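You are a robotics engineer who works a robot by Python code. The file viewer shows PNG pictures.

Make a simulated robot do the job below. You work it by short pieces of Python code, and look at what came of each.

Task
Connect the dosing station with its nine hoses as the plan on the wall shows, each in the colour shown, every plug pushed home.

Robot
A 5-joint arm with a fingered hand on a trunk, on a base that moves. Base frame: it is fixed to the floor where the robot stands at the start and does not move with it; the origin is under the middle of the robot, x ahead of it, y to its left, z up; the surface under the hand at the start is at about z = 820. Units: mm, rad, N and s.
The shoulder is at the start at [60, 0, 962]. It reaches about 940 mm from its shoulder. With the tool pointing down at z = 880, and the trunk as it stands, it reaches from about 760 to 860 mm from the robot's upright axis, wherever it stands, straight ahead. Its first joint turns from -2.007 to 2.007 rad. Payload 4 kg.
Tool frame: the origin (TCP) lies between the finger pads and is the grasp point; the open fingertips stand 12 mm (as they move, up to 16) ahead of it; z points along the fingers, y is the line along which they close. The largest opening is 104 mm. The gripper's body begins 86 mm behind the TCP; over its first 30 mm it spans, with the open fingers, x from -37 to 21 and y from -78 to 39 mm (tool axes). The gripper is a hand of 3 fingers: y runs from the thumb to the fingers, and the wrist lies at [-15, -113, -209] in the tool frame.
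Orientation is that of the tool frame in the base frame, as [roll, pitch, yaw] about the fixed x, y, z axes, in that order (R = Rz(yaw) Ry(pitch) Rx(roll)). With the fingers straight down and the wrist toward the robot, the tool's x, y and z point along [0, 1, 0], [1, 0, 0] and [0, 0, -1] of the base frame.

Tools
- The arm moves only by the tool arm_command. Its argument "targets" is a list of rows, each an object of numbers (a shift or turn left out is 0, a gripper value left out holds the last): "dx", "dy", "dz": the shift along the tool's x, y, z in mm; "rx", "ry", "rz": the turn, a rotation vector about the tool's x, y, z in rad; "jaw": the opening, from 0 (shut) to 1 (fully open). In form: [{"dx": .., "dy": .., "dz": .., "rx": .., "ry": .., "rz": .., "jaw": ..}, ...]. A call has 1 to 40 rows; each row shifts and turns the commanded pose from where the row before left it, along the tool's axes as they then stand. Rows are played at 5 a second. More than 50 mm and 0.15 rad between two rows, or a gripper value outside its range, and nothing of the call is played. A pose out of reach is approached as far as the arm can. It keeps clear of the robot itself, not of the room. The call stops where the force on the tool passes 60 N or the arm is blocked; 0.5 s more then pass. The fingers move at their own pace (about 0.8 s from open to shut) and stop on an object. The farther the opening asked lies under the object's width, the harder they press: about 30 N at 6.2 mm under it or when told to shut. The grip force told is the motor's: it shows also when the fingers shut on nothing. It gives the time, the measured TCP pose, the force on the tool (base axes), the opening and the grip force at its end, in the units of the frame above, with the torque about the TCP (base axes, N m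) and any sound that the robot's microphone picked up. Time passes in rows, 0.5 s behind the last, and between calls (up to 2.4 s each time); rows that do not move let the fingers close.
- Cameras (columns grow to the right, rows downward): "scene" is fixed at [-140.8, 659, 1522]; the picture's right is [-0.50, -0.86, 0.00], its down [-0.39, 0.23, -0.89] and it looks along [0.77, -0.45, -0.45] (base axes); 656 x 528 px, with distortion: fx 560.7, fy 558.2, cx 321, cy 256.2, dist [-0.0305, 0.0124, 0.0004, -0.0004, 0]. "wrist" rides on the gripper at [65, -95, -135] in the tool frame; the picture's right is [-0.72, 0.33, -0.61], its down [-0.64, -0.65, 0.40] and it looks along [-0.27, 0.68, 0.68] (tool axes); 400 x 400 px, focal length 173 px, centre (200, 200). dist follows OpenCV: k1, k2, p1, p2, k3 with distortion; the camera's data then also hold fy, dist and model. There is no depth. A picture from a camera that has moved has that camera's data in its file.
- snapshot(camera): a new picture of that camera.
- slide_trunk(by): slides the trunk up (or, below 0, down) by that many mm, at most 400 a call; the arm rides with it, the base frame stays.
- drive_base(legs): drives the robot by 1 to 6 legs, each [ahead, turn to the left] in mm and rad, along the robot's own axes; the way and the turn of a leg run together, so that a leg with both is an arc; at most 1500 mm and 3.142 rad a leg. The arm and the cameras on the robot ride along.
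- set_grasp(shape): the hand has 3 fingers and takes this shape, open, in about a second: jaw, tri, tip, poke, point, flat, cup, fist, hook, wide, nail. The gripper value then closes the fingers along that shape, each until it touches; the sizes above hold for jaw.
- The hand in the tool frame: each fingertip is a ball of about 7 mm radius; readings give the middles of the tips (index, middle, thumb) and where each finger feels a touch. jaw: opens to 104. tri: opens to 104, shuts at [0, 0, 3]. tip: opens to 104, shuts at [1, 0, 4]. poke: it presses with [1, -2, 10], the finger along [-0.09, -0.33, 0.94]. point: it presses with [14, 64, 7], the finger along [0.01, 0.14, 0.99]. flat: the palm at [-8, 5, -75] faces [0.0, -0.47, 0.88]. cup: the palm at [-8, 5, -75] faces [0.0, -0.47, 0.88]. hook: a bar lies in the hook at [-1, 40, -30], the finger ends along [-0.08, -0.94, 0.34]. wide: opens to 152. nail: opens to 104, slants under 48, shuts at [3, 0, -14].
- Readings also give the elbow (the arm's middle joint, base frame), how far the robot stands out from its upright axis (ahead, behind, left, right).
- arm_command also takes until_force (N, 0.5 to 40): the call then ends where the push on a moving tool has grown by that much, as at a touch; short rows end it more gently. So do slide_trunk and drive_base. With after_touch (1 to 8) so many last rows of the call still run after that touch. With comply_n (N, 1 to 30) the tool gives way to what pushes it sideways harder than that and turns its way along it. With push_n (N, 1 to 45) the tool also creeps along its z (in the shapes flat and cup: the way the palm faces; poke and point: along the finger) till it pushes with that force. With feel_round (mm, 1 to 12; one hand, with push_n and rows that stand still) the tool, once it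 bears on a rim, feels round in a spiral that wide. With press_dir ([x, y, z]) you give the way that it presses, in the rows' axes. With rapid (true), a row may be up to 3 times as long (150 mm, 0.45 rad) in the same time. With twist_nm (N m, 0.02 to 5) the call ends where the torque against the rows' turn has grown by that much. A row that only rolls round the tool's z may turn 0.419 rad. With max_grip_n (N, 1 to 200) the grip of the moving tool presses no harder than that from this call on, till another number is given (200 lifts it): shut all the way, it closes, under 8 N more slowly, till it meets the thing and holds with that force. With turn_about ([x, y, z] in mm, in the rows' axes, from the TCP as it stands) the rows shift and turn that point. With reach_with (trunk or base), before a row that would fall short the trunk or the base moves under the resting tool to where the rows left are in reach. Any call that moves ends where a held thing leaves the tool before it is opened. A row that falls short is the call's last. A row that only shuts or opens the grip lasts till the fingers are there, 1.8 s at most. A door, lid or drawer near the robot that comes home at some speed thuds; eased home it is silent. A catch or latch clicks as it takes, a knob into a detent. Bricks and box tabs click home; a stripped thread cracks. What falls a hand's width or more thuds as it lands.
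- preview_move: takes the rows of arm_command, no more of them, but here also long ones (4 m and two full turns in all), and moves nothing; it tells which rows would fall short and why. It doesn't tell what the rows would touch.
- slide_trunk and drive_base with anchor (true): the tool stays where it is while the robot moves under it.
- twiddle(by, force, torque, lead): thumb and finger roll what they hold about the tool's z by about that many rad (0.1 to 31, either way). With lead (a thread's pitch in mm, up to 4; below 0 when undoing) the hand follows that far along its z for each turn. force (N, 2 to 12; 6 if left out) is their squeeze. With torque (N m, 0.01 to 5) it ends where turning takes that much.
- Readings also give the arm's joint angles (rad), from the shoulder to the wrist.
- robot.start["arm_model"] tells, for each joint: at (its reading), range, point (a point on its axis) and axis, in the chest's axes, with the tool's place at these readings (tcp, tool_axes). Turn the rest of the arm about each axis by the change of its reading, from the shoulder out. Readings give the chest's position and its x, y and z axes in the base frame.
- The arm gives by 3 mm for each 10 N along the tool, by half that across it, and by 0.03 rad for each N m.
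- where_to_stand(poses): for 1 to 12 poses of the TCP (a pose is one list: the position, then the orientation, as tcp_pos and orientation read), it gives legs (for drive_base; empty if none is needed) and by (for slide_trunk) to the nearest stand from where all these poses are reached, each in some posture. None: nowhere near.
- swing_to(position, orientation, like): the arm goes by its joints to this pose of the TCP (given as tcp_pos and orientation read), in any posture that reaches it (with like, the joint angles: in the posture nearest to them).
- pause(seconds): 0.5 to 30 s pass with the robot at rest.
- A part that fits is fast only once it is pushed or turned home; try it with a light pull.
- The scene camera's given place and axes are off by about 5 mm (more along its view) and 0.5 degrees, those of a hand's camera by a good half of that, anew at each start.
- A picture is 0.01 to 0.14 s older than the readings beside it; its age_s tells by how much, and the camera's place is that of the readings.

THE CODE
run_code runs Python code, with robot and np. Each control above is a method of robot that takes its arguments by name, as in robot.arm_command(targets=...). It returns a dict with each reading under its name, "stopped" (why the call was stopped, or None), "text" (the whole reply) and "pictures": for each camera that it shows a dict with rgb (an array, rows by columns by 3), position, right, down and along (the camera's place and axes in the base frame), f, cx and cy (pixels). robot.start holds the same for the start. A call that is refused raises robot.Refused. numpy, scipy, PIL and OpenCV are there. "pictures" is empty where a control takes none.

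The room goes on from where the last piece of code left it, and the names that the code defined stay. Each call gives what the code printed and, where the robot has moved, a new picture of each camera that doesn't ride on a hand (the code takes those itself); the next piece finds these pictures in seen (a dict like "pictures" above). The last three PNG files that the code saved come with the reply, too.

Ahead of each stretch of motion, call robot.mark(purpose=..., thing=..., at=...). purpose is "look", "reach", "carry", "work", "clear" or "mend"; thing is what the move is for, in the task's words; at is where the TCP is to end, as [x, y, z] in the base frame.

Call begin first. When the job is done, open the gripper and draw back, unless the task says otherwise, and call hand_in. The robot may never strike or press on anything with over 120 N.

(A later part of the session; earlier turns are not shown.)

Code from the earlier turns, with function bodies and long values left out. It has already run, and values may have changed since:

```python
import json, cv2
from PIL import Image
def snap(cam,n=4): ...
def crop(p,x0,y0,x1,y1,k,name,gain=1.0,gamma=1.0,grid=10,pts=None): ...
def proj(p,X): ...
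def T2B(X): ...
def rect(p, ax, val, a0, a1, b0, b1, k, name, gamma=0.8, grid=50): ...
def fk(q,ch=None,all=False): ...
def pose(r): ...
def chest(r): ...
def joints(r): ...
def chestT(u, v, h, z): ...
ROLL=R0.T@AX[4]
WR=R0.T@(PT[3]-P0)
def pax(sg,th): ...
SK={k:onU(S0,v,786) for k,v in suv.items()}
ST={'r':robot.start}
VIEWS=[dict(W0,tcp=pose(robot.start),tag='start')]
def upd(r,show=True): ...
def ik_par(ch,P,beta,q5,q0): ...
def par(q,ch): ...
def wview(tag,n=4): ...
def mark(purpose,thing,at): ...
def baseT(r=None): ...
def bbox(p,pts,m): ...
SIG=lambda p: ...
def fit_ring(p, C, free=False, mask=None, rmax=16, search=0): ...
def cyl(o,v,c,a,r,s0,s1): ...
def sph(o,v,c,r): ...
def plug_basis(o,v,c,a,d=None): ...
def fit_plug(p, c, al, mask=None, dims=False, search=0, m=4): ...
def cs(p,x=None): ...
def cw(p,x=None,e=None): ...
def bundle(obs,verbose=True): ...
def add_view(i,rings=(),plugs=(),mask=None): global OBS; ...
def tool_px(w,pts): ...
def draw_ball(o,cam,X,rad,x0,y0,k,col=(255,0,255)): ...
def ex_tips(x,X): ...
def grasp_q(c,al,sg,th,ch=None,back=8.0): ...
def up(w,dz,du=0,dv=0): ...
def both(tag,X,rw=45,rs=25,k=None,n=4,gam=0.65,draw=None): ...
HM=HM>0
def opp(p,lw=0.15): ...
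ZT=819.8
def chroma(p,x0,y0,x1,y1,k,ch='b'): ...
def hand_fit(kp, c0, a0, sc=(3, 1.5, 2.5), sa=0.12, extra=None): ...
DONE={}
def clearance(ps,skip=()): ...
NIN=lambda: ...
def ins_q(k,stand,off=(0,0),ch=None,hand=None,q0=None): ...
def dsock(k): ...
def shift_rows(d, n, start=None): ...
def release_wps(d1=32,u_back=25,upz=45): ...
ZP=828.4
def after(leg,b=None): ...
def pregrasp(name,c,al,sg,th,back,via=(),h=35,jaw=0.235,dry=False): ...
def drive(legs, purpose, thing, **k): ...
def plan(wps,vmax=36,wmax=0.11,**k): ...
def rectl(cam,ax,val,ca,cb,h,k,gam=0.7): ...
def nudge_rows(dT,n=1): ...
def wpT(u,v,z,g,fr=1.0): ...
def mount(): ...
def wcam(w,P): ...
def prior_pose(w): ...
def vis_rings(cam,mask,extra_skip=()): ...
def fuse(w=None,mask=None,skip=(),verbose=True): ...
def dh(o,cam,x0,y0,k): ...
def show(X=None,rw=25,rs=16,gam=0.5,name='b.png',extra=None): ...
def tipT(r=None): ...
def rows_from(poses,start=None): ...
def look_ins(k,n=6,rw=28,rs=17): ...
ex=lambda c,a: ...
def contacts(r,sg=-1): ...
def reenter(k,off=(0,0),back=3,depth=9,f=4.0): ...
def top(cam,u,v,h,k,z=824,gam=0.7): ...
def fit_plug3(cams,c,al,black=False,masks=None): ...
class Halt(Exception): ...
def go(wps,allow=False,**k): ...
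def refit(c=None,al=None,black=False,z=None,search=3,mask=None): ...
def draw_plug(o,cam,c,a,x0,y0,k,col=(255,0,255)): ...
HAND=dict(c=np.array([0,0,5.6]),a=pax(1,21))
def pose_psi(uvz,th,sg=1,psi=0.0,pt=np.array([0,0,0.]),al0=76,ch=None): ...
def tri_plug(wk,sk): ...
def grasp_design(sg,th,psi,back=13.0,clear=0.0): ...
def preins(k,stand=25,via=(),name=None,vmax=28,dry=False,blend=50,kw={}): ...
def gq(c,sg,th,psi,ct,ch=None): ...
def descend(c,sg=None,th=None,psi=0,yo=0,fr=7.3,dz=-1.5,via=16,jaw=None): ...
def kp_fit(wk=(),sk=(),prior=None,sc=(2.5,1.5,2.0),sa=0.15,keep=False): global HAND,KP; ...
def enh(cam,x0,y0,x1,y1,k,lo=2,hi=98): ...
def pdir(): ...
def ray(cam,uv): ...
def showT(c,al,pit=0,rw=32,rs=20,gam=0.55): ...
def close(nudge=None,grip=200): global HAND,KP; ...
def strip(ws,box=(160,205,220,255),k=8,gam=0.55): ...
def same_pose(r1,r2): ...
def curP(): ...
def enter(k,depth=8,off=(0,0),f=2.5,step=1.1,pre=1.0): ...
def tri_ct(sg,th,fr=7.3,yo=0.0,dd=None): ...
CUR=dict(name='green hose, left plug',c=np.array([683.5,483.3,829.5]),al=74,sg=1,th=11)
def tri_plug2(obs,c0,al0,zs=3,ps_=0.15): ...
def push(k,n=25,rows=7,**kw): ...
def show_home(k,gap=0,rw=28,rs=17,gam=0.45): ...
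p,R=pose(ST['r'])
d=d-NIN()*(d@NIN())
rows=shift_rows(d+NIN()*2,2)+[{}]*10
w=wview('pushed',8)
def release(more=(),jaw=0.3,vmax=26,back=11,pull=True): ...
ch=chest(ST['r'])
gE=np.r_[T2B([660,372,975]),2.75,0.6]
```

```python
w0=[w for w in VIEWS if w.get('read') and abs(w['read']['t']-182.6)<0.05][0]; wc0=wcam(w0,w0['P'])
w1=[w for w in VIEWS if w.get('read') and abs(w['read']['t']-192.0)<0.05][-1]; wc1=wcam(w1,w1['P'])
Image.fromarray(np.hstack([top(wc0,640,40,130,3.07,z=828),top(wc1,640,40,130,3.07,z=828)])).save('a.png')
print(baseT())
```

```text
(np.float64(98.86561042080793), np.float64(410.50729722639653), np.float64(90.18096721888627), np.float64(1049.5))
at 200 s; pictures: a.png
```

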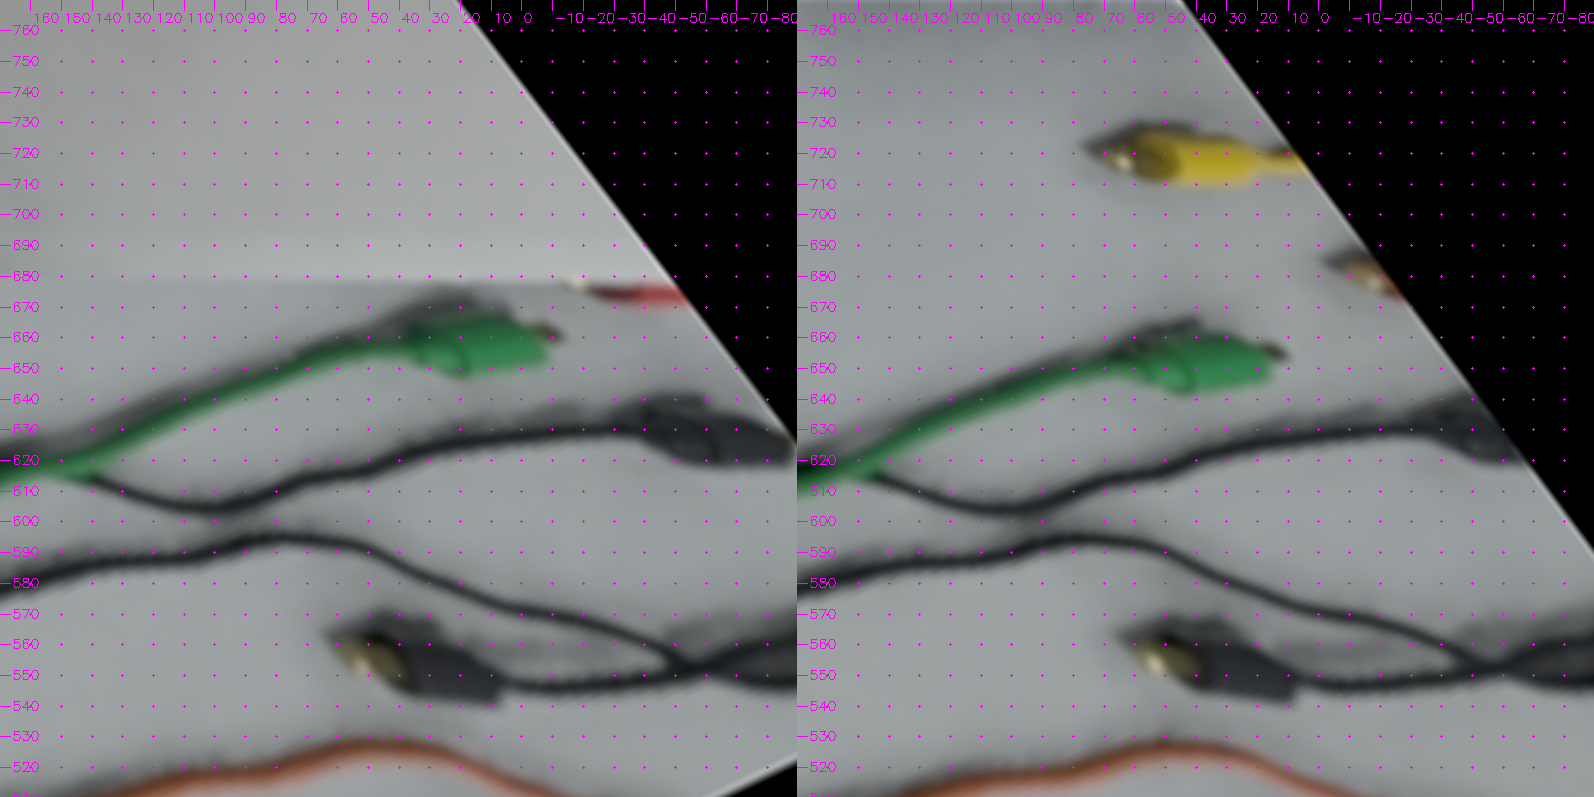

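```python
def stand_for(c,al,sg,th,psi=0,u=98,h=90,z=None):
    z=z or baseT()[3]; v=c[1]-60
    for it in range(6):
        f=lambda v:gq(np.r_[c[:2],ZT+8],sg,th,psi,tri_ct(sg,th,4.5),chestT(u,v,h,z))
        a0=f(v)[2]; a1=f(v+2)[2]; v+=np.clip(((al-a0+180)%360-180)/((a1-a0)/2),-120,120)
    return v,f(v)
def hand0(sg,th,fr=4.5,dth=5,yaw=-6):
    a=pax(sg,th+dth); a=a+np.array([0,np.radians(yaw),0]); return dict(c=tri_ct(sg,th,fr)-[0,0,1],a=a/np.linalg.norm(a))
def ins_chk(k,ch,H,d=10.5):
    out=[]
    for st in (25,-d):
        try: q=ins_q(k,st,ch=ch,hand=H); p,R=fk(q,ch); out.append((q.round(2),clearance([(p,R)]),'roll',round(np.degrees(np.arcsin(-R[2,1])))))
        except AssertionError as e: out.append(('unreach',str(e)[:60]))
    return out
for th in (13,15):
    v,(q,e,al)=stand_for([652,35],-83,-1,th,2); print(th,v,q,e,al)
    for H in (hand0(-1,th),hand0(-1,th,dth=0,yaw=0)): print(ins_chk('3',chestT(98,v,90,1049.5),H))
```

```text
13 64.45987533313067 [ 1.73  0.57  2.01 -0.15 -0.35] 1.27561491089107e-11 -82.99999999999993
[(array([ 1.51,  0.75,  1.39,  0.83, -1.78]), {}, 'roll', 38), (array([ 1.51,  0.85,  1.19,  0.92, -1.78]), {'can': (19.2, 7), 'dos': (1.2, 1)}, 'roll', 38)]
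[(array([ 1.51,  0.76,  1.35,  0.85, -1.64]), {}, 'roll', 37), (array([ 1.51,  0.87,  1.15,  0.94, -1.64]), {'can': (9.5, 7), 'dos': (-4.5, 14)}, 'roll', 37)]
15 88.99239893069117 [ 1.77  0.57  2.   -0.15 -0.4 ] 6.228823763284239e-12 -83.0
[(array([ 1.55,  0.72,  1.43,  0.78, -1.84]), {}, 'roll', 39), (array([ 1.55,  0.83,  1.24,  0.86, -1.84]), {'can': (21.6, 7), 'dos': (1.2, 1)}, 'roll', 39)]
[(array([ 1.55,  0.74,  1.4 ,  0.8 , -1.7 ]), {}, 'roll', 38), (array([ 1.55,  0.85,  1.2 ,  0.89, -1.7 ]), {'can': (11.8, 7), 'dos': (-0.7, 1)}, 'roll', 38)]
at 200 s; pictures: none, as the robot has not moved
```

```python
def both(tag,X,rw=45,rs=25,k=None,n=4,gam=0.65,draw=None,full=False):
    w=wview(tag,n); s=snap('scene',n); ST['S']=s; ST['W']=w; out=[]
    for cam,r_ in((cw(w),rw),(cs(s),rs)):
        c=proj(cam,X)[0].round(); kk=400/r_
        o=crop(cam,c[0]-r_,c[1]-r_,c[0]+r_,c[1]+r_,kk,None,gamma=gam); out.append(o[:799,:799])
    Image.fromarray(np.hstack(out)).save('b.png')
    if full: crop(w,0,0,400,400,2.0,'a.png',gamma=0.7,grid=50)
def hover(name,c,al,sg,th,psi=1.5,via=(),h=32,jaw=0.25,black=False,vmax=28,search=5,dry=False):
    global CUR
    CUR=dict(name=name,c=np.array([c[0],c[1],ZT+8]),al=al,sg=sg,th=th,psi=psi,black=black); ch=chest(ST['r'])
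    q,e,alh=gq(CUR['c'],sg,th,psi,tri_ct(sg,th,4.5),ch); g=par(q,ch); print('q',q,'hand yaw',round(alh,1)); assert e<0.05
    wps=[v(g) if callable(v) else v for v in via]+[up(g,h+40,-4),up(g,h)]; qs,ps=plan(wps,vmax=vmax); print(len(qs),clearance(ps),clearance([fk(q,ch)]))
    if dry: return
    mark('reach',name,g[:3]); r=go(wps,jaw=jaw,vmax=vmax)
    both('pre '+name,T2B(CUR['c']),full=True); fuse(mask=HM); return refit(CUR['c'],al,black=black,search=search)
r=drive([[-333,0]],'reach','green hose, free plug')
o=hover('green hose, free plug',[652,35],-83,-1,14,psi=2)
```

```text
t 202.5 stop None tcpT [657.05  34.08 973.4 ] F_T [ 0.53 -0.49 -0.2 ] Tq [-0.02 -0.01  0.01] w 32.4 gf 0.1 tips [[5.9, 23.1, 3.8], [-11.5, 23.8, 4.1], [0.1, -23.7, 3.4]] q [1.8  0.41 1.7  0.63 0.6 ] base [98.29 73.43] 89.6 cz 1049.9 {}
planned [  99.92   77.51   90.18 1049.5 ] got [  98.99   72.71   89.84 1049.9 ]
q [ 1.74  0.57  2.01 -0.15 -0.38] hand yaw -82.6
13 {} {}
13 rows max 17.5 0.115 every row is in reach
t 205.5 stop None tcpT [652.68  40.53 866.7 ] F_T [ 1.11  0.64 -1.2 ] Tq [0.05 0.   0.01] w 25.1 gf 0.1 tips [[5.6, 20.2, 3.6], [-11.0, 19.6, 4.6], [-0.6, -21.3, 3.7]] q [ 1.74  0.49  2.   -0.08 -0.38] base [98.22 73.64] 89.7 cz 1049.9 {"joints allow a turn about the tool's z of": [0.0, 0.0]}
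  err [0.76 1.16 0.89] [-4.1  1.8  2.5]
fuse ['1', '2', '3', '4'] shift [ 0.39 -0.26  0.09] res [ 0.   0.1 -0.1 -0.1  0.1  0.1  0.   0. ] vs reading [ 0.61 -1.04 -0.13]
[651.66  37.86 828.4 ] -79.5 2.4
[652.    40.26 828.4 ] -79.7 2.9
at 205 s; pictures: scene, a.png, b.png
```

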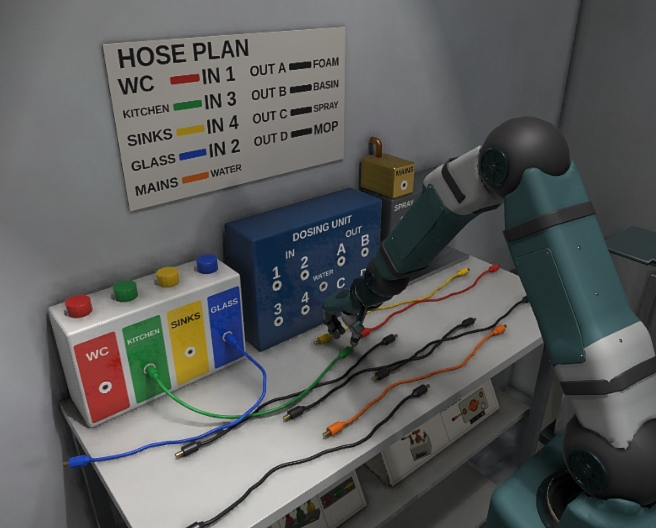

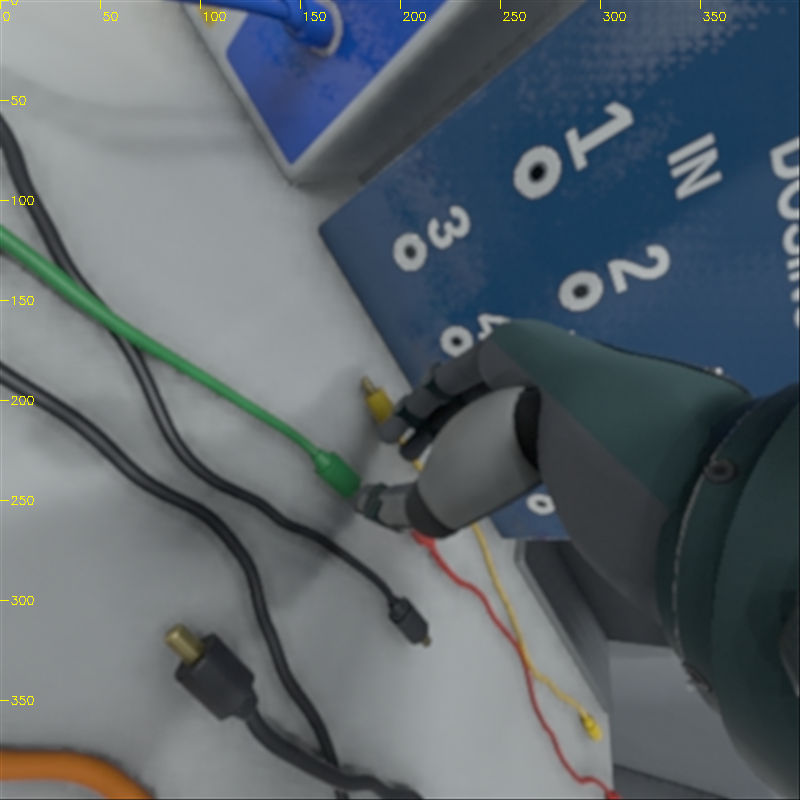

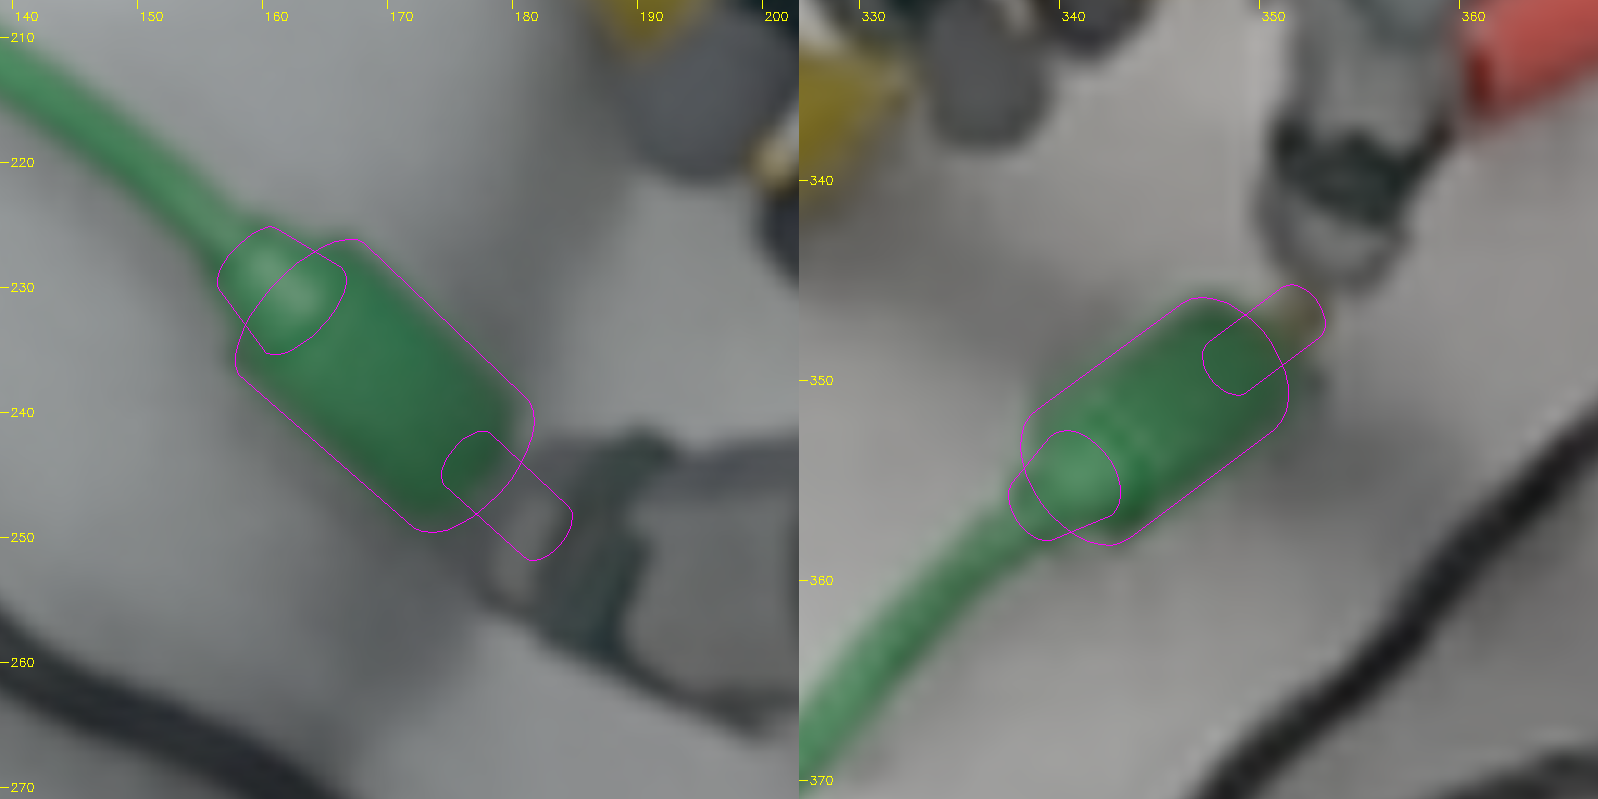

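```python
def descend(c,yo=0,fr=4.5,dz=-2.2,via=16,jaw=None,f=3.0,look=True):
    CUR.update(c=np.array([c[0],c[1],ZT+8])); sg,th=CUR['sg'],CUR['th']; ct=tri_ct(sg,th,fr,yo)
    ch=chest(ST['r']); q,e,al=gq(CUR['c']+[0,0,dz],sg,th,CUR['psi'],ct,ch); assert e<0.05
    g=par(q,ch); CUR.update(ct=tri_ct(sg,th,fr),g=g,alh=al); mark('reach',CUR['name'],g[:3])
    qs,ps=plan([up(g,via),up(g,4)],vmax=8,wmax=0.05,blend=5,ease=1.5)
    for z in (2,0): ps.append(fk(ik_par(ch,up(g,z)[:3],g[3],g[4],qs[-1])[0],ch))
    rows=rows_from(ps)
    if jaw: rows[0]['jaw']=jaw
    r=upd(robot.arm_command(targets=rows,until_force=f))
    if look:
        both('down',T2B(CUR['c'])); p,R=fuse(mask=HM); o=refit(CUR['c'],CUR['al'],black=CUR['black'],search=0)
        print('plug in tool: wrist fit',R.T@(T2B(o[0][0])-p),'given',R.T@(T2B([c[0],c[1],ZP])-p),'want',CUR['ct'])
    return r
CUR['al']=-79.6
r=descend([651.8,39.2])
```

```text
t 207.6 stop None tcpT [652.18  43.84 833.3 ] F_T [-0.45 -0.94  2.4 ] Tq [-0.01 -0.01 -0.01] w 25.2 gf 0.0 tips [[5.6, 20.2, 3.6], [-11.0, 19.6, 4.6], [-0.6, -21.3, 3.7]] q [ 1.73  0.56  2.02 -0.16 -0.38] base [98.21 73.54] 89.7 cz 1050.0 {'touch': [[9.0, 20.9, 11.3], None, [2.6, -23.6, 11.7]], "joints allow a turn about the tool's z of": [0.0, 0.0]}
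fuse ['1', '2', '3'] shift [ 0.28 -0.15  0.36] res [ 0.1  0.  -0.1 -0.1  0.1  0. ] vs reading [-0.02  0.17  0.24]
[652.18  38.21 828.4 ] -79.1 1.7
[650.93  46.31 828.4 ] -78.3 2.8
plug in tool: wrist fit [-4.36 -0.96  6.34] given [-3.35 -1.2   6.08] want [-2.76 -0.7   6.86]
at 208 s; pictures: scene, b.png
```

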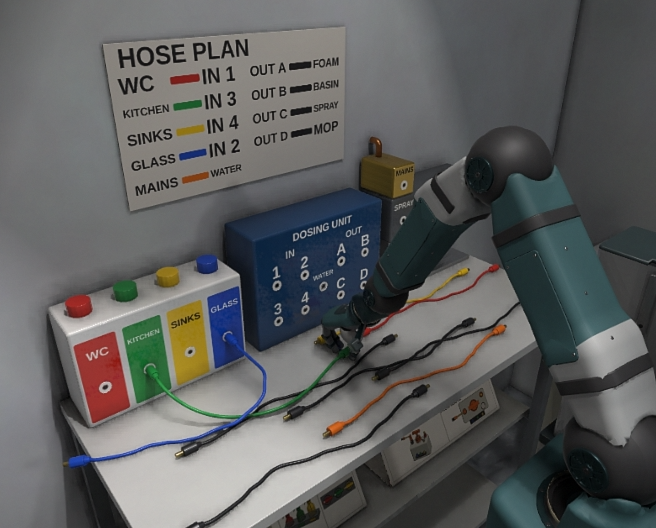

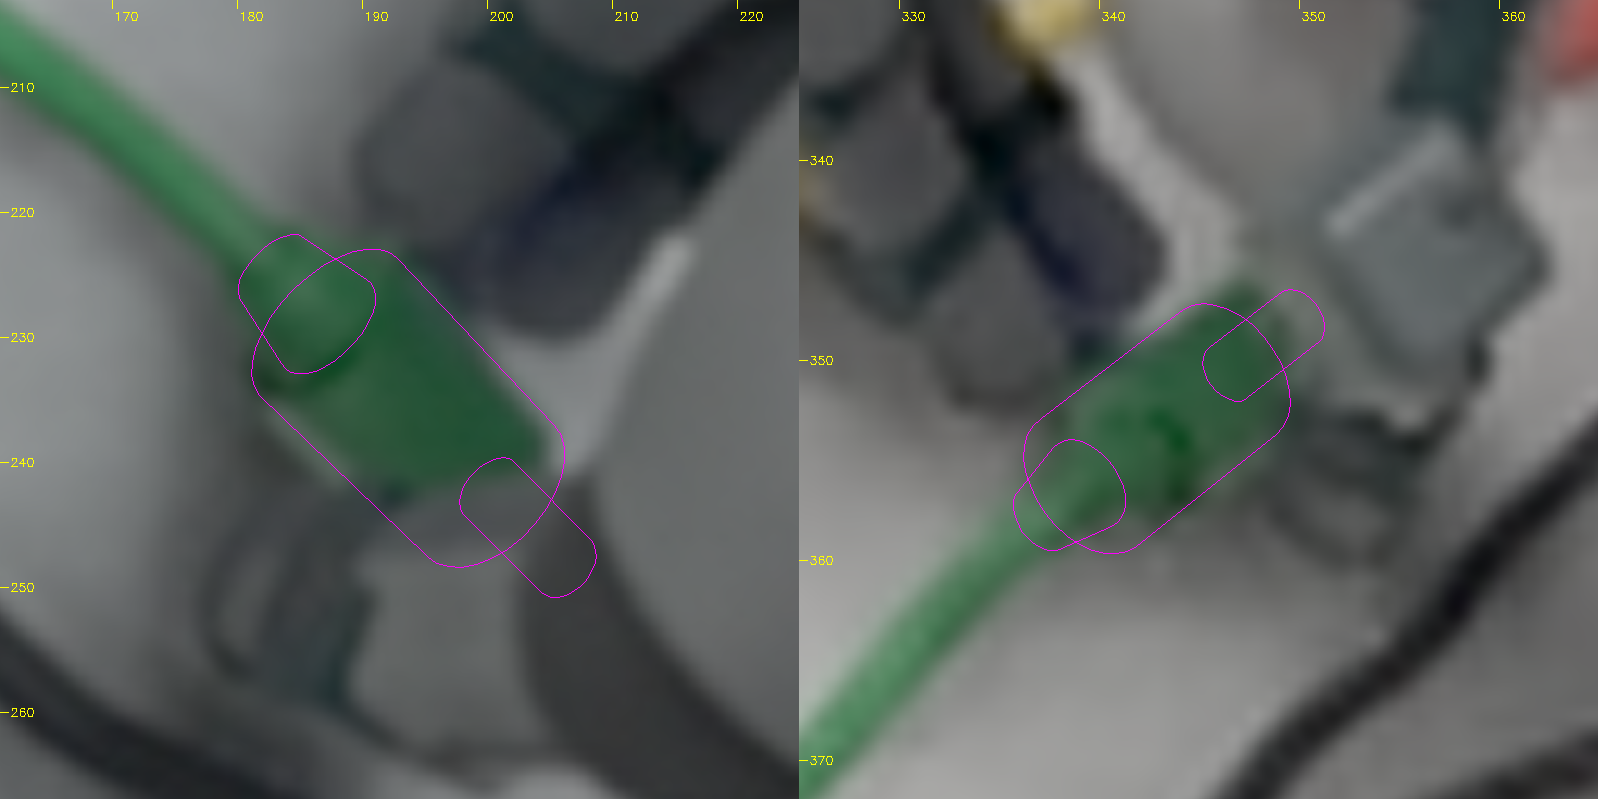

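```python
def grab(k,grip=16,nudge=None,lift=(25,0,0),minw=7):
    global HAND
    c0=CUR['ct'].copy(); r=close(nudge=nudge,grip=grip); HAND['c']=c0-[0,0,0.8]
    if r['width']<minw or any(t is None for t in (r.get('touch') or [None])):
        print('CHECK GRIP'); both('closed',T2B(CUR['c'])); fuse(); show(); return r
    ch=chest(r); g0=par(joints(r),ch); CUR['k']=k
    mark('carry',CUR['name']+' to '+k,T2B(SK[k])-NIN()*40)
    r=go([up(g0,*lift)],vmax=11,ease=2)
    p,R=pose(r); both('lift',p+R@HAND['c'],n=6); fuse(); show(); return r
r=grab('3',lift=(28,4,6))
```

```text
t 208.5 stop None tcpT [652.76  46.28 833.8 ] F_T [ 1.62 -0.66  3.2 ] Tq [ 0.04 -0.1  -0.03] w 12.6 gf 12.0 tips [[6.9, 12.5, 5.1], [-11.9, 12.1, 3.4], [-0.3, -18.7, 3.2]] q [ 1.73  0.56  2.01 -0.16 -0.37] base [98.22 73.64] 89.7 cz 1050.0 {'mean force': [0.84, 0.41, 3.15], 'touch': [[8.5, 10.7, 10.1], None, [0.2, -10.9, 4.5]], "joints allow a turn about the tool's z of": [0.0, 0.0]}
tips T [664.65  53.42 827.67 666.44  35.67 833.84 634.51  42.71 830.05]
CHECK GRIP
fuse ['1', '2', '3'] shift [ 0.15 -0.48  0.26] res [ 0.1  0.1 -0.1 -0.1  0.   0. ] vs reading [ 0.02 -1.59  0.27]
at 208 s; pictures: scene, b.png
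```

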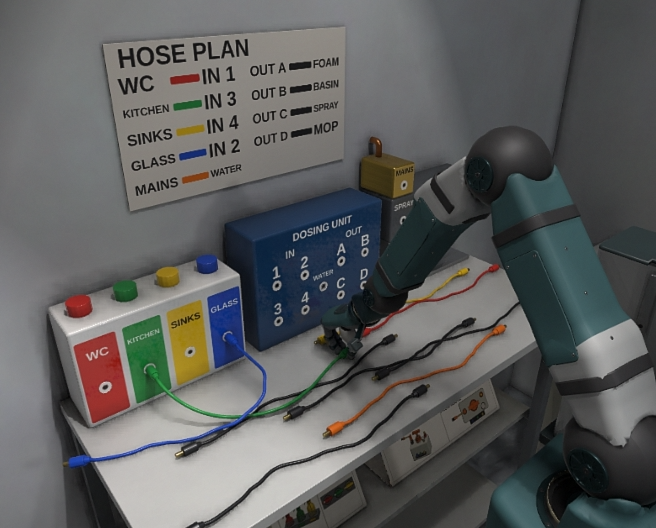

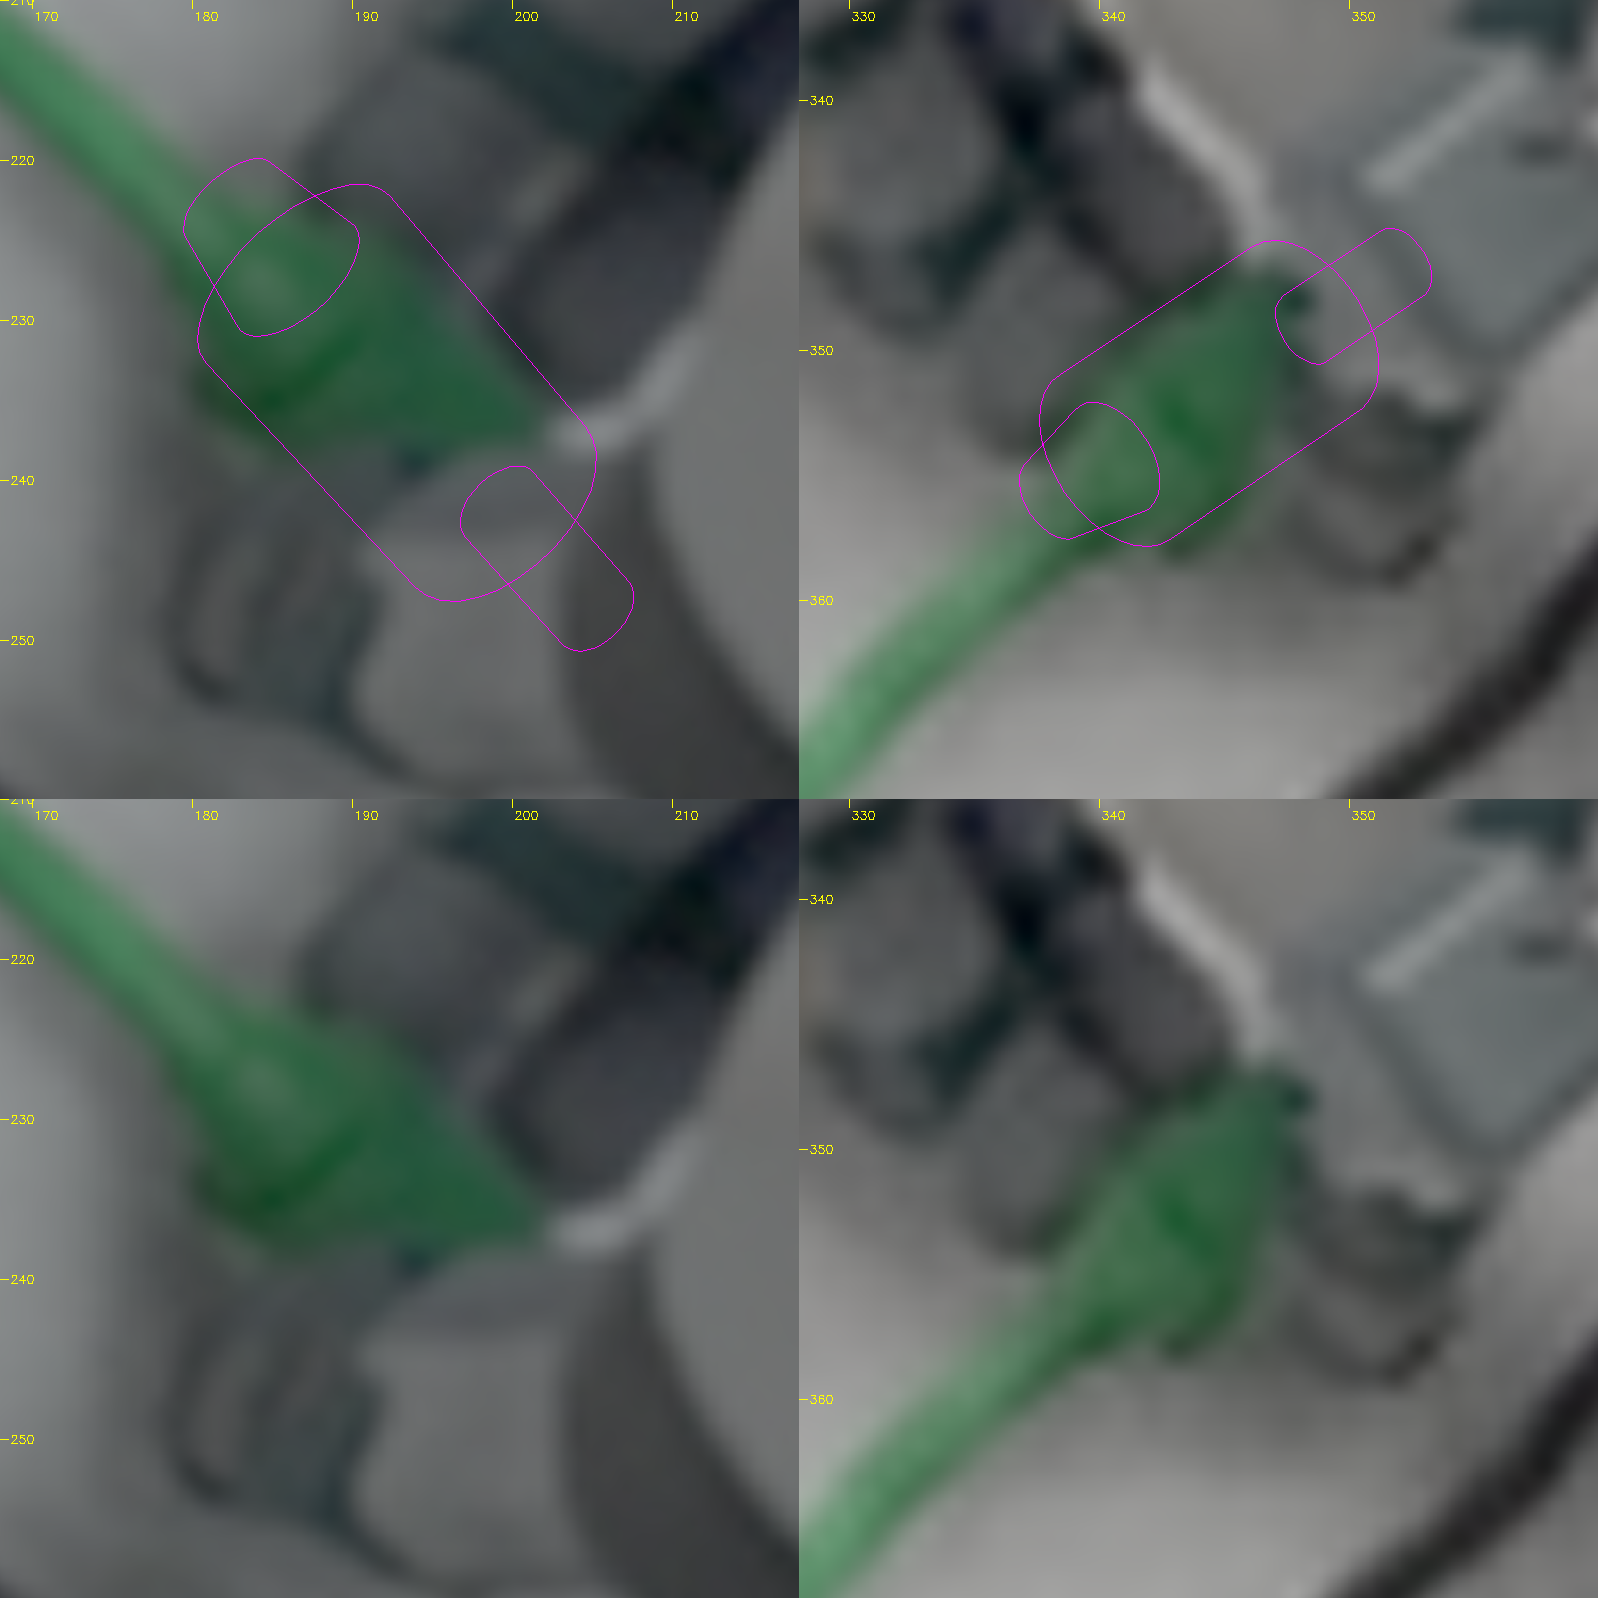

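```python
r=upd(robot.arm_command(targets=nudge_rows([0,0,1.0])+[dict(jaw=0.0),{},{},{}],max_grip_n=16))
both('closed',T2B(CUR['c']),n=6); fuse(); show()
```

```text
t 209.6 stop None tcpT [651.84  45.51 833.3 ] F_T [0.  0.  3.3] Tq [-0.07 -0.03  0.03] w 11.4 gf 15.6 tips [[6.2, 11.8, 4.4], [-10.5, 11.1, 4.2], [-0.4, -13.8, 2.5]] q [ 1.73  0.56  2.02 -0.16 -0.38] base [98.22 73.64] 89.7 cz 1049.9 {'mean force': [0.62, 0.14, 2.37], 'touch': [[6.2, 8.4, 3.3], [-10.9, 6.0, 4.9], [0.2, -9.2, 3.2]], "joints allow a turn about the tool's z of": [0.0, 0.0]}
fuse ['1', '2', '3'] shift [ 0.25 -0.49  0.39] res [ 0.1  0.1 -0.1 -0.1  0.1  0. ] vs reading [ 0.28 -1.2   0.23]
at 210 s; pictures: scene, b.png
```

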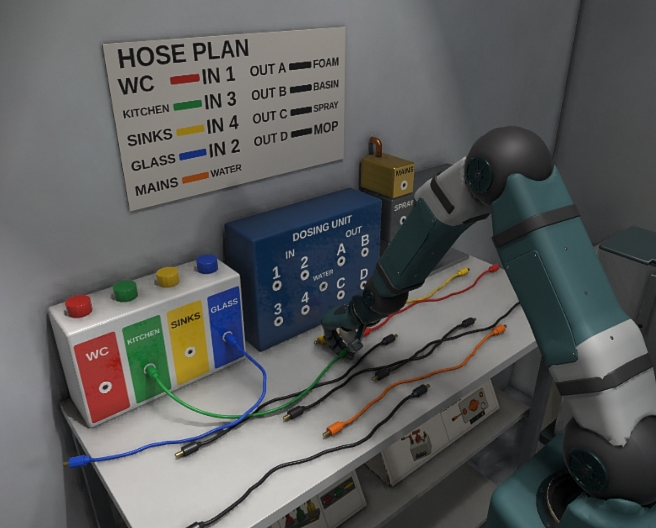

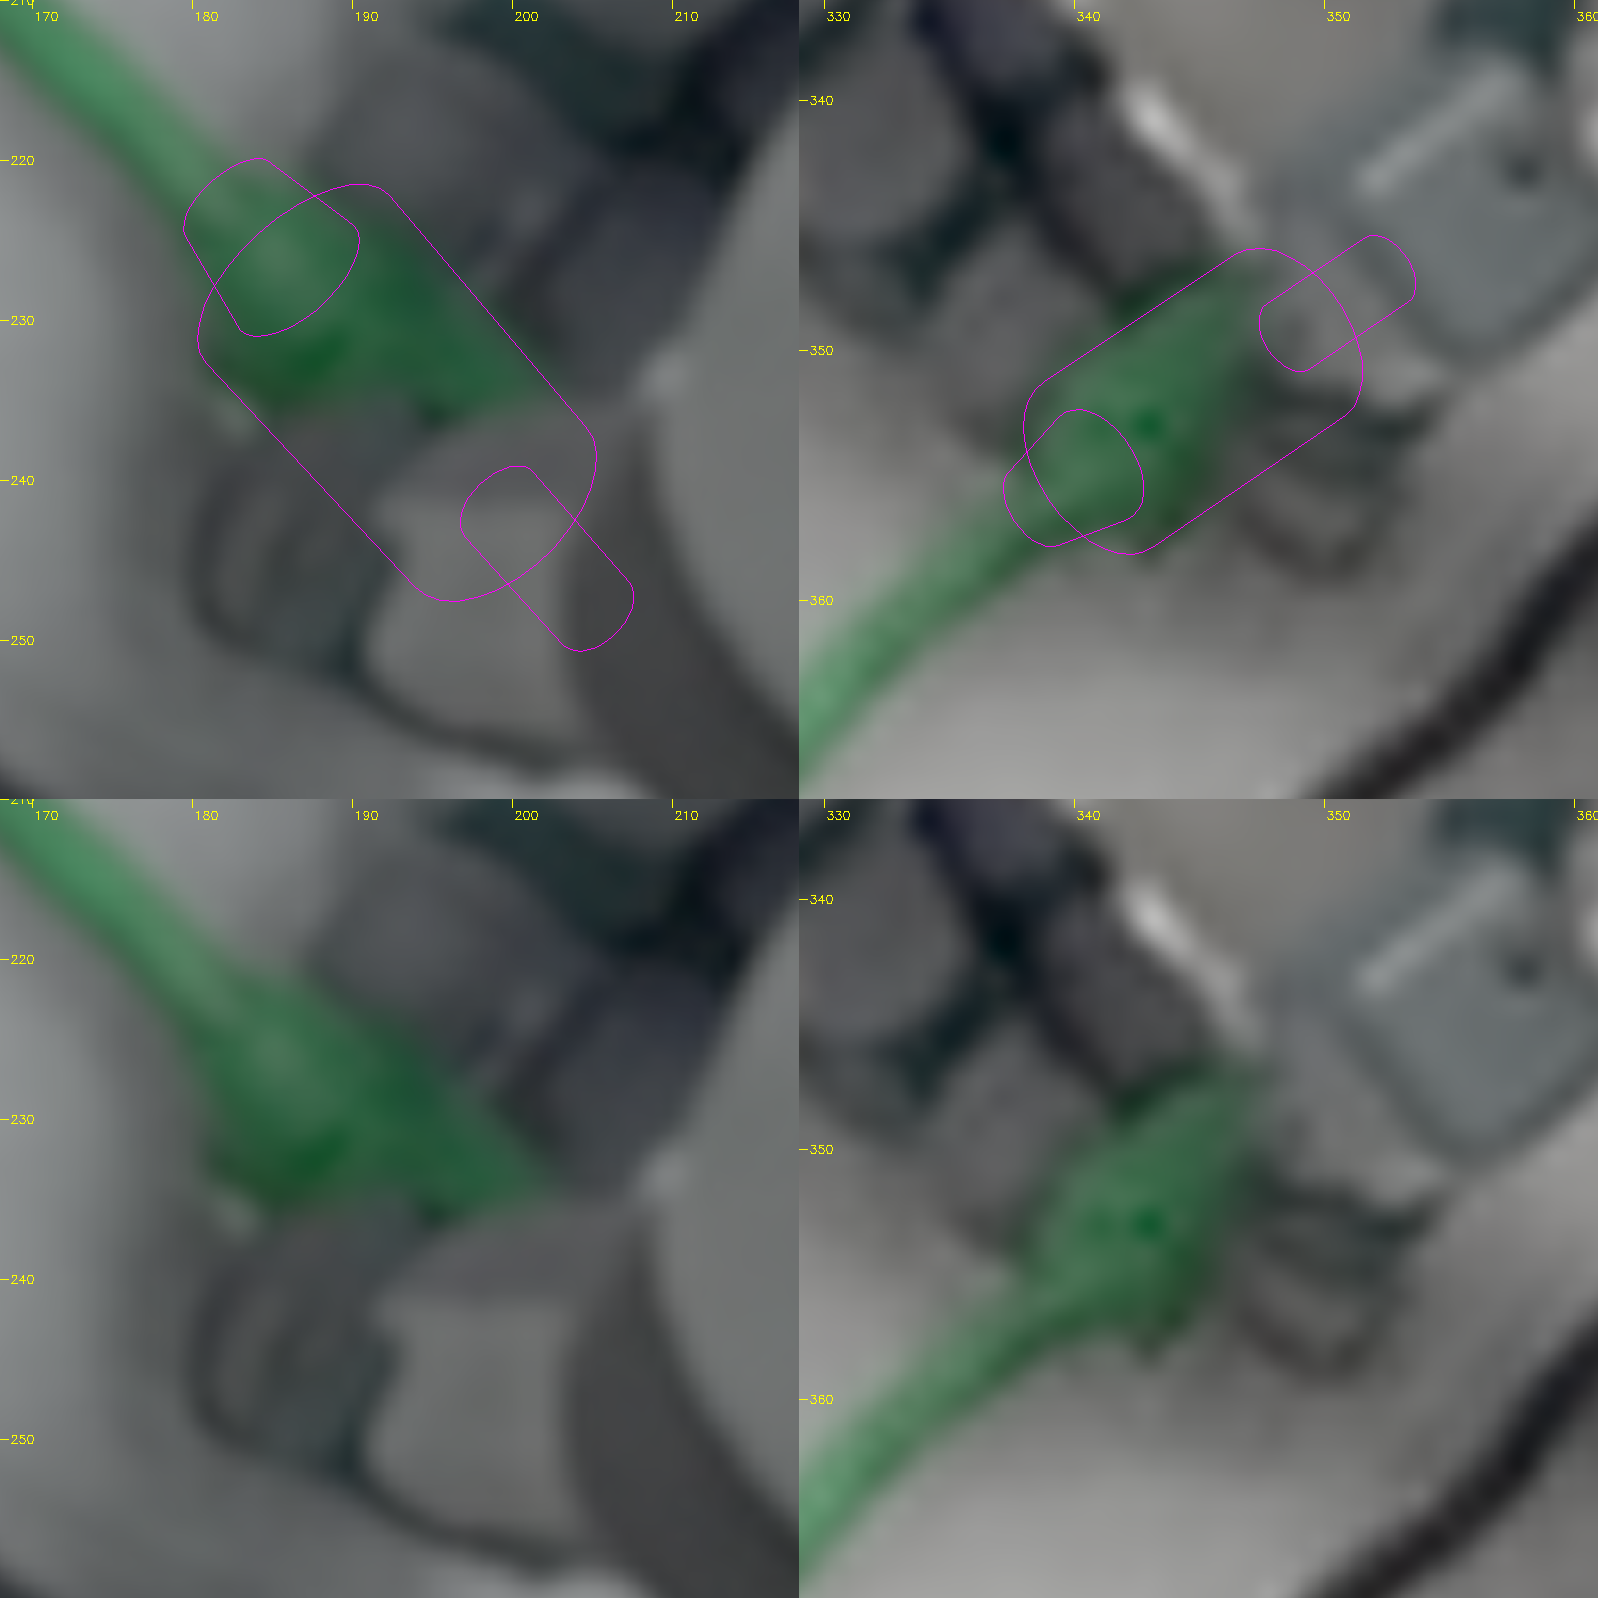

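```python
HAND=dict(c=np.array([-3.3,-1.0,5.8]),a=pax(-1,14)+np.array([0,-0.03,0])); HAND['a']/=np.linalg.norm(HAND['a'])
w_closed=ST['W']; s_closed=ST['S']
ch=chest(ST['r']); g0=par(joints(ST['r']),ch)
via=[up(g0,30,3,6),lambda g:wpT(690,100,880,g,0.7)]
r=preins('3',20,via=via,blend=22)
strip([w_closed,ST['W']],box=(160,200,230,260),k=11)
```

```text
[ 1.52  0.77  1.34  0.86 -1.69] [717.72 126.12 883.75]
17 clear {'dos': (27.0, 14)} home {'can': (8.7, 7), 'dos': (-7.0, 14)}
17 rows max 14.6 0.118 every row is in reach
t 210.9 stop stopped in row 5: the held thing left the tool; the commanded pose is now the measured one tcpT [657.74  53.61 862.4 ] F_T [1.15 0.23 0.  ] Tq [ 0.03 -0.02  0.  ] w 0.2 gf 7.1 tips [[6.4, 7.3, 5.4], [-10.4, 4.6, 3.9], [-0.3, -7.9, 3.2]] q [ 1.71  0.51  1.98 -0.03 -0.47] base [98.21 73.54] 89.7 cz 1049.9 {"joints allow a turn about the tool's z of": [0.0, 0.0], 'stopped in row 5': 'the held thing left the tool; the commanded pose is now the measured one'}
  err [-59.97 -72.51 -21.35] [  504.9  -476.  -1300. ]
Traceback (most recent call last):
  File "code124", line 5, in <module>
    r=preins('3',20,via=via,blend=22)
  File "code68", line 7, in preins
    mark('carry',name or CUR['name']+' to '+k,g[:3]); r=go(wp,vmax=vmax,blend=blend,kw=kw); print(tipT(),SK[k])
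                                                        ~~^^^^^^^^^^^^^^^^^^^^^^^^^^^^^^^^
  File "code52", line 6, in go
    if isinstance(r,dict) and r['stopped'] and not allow and 'as much as was asked' not in r['stopped']: raise Halt(r['stopped'])
                                                                                                         ^^^^^^^^^^^^^^^^^^^^^^^^
Halt: stopped in row 5: the held thing left the tool; the commanded pose is now the measured one
at 211 s; pictures: scene
```

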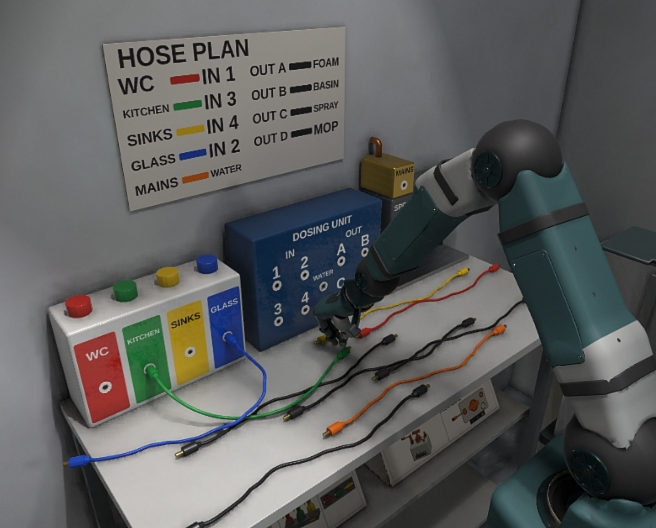

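```python
both('lost',T2B([652,40,828]),full=False); fuse(mask=HM); o=refit([652,42],-78,search=6)
p,R=curP(); wc=wcam(ST['W'],(p,R)); sc=cs(ST['S']); print(ROLL,WR)
ims=[]
for cam,box in ((wc,(200,140,400,400)),(sc,(305,240,405,370))):
    k=900/(box[3]-box[1]); im=crop(cam,*box,k,None,gamma=0.45,grid=20)
    ax=np.array(ROLL,float)/np.linalg.norm(ROLL); e1=np.array([1.,0,0]); e2=np.cross(ax,e1); t=np.linspace(0,2*np.pi,60)[:,None]
    for s_,rad,col in ((0,36,(255,0,255)),(40,33,(255,255,0)),(65,31,(0,255,255)),(90,29,(255,0,0))):
        X=np.array(WR)+ax*s_*np.sign(ax[2])+rad*(np.cos(t)*e1+np.sin(t)*e2); X=p+X@R.T; ok=(X-cam['position'])@cam['along']>5
        for q_ in proj(cam,X[ok]): cv2.circle(im,tuple(np.clip(((q_-box[:2])*k),-1e4,1e4).round().astype(int)),1,col,-1)
    ims.append(im[:899])
Image.fromarray(np.hstack(ims)).save('c.png')
```

```text
fuse ['1', '3', 'D'] shift [ 0.35 -0.1   0.38] res [ 0.1  0.  -0.   0.1  0.  -0.2] vs reading [0.16 0.22 0.03]
[653.01  42.83 828.4 ] -74.0 1.7
[652.25  46.14 828.4 ] -74.3 3.0
[0.  0.6 0.8] [ -15.09 -113.43 -209.26]
at 211 s; pictures: b.png, c.png
```

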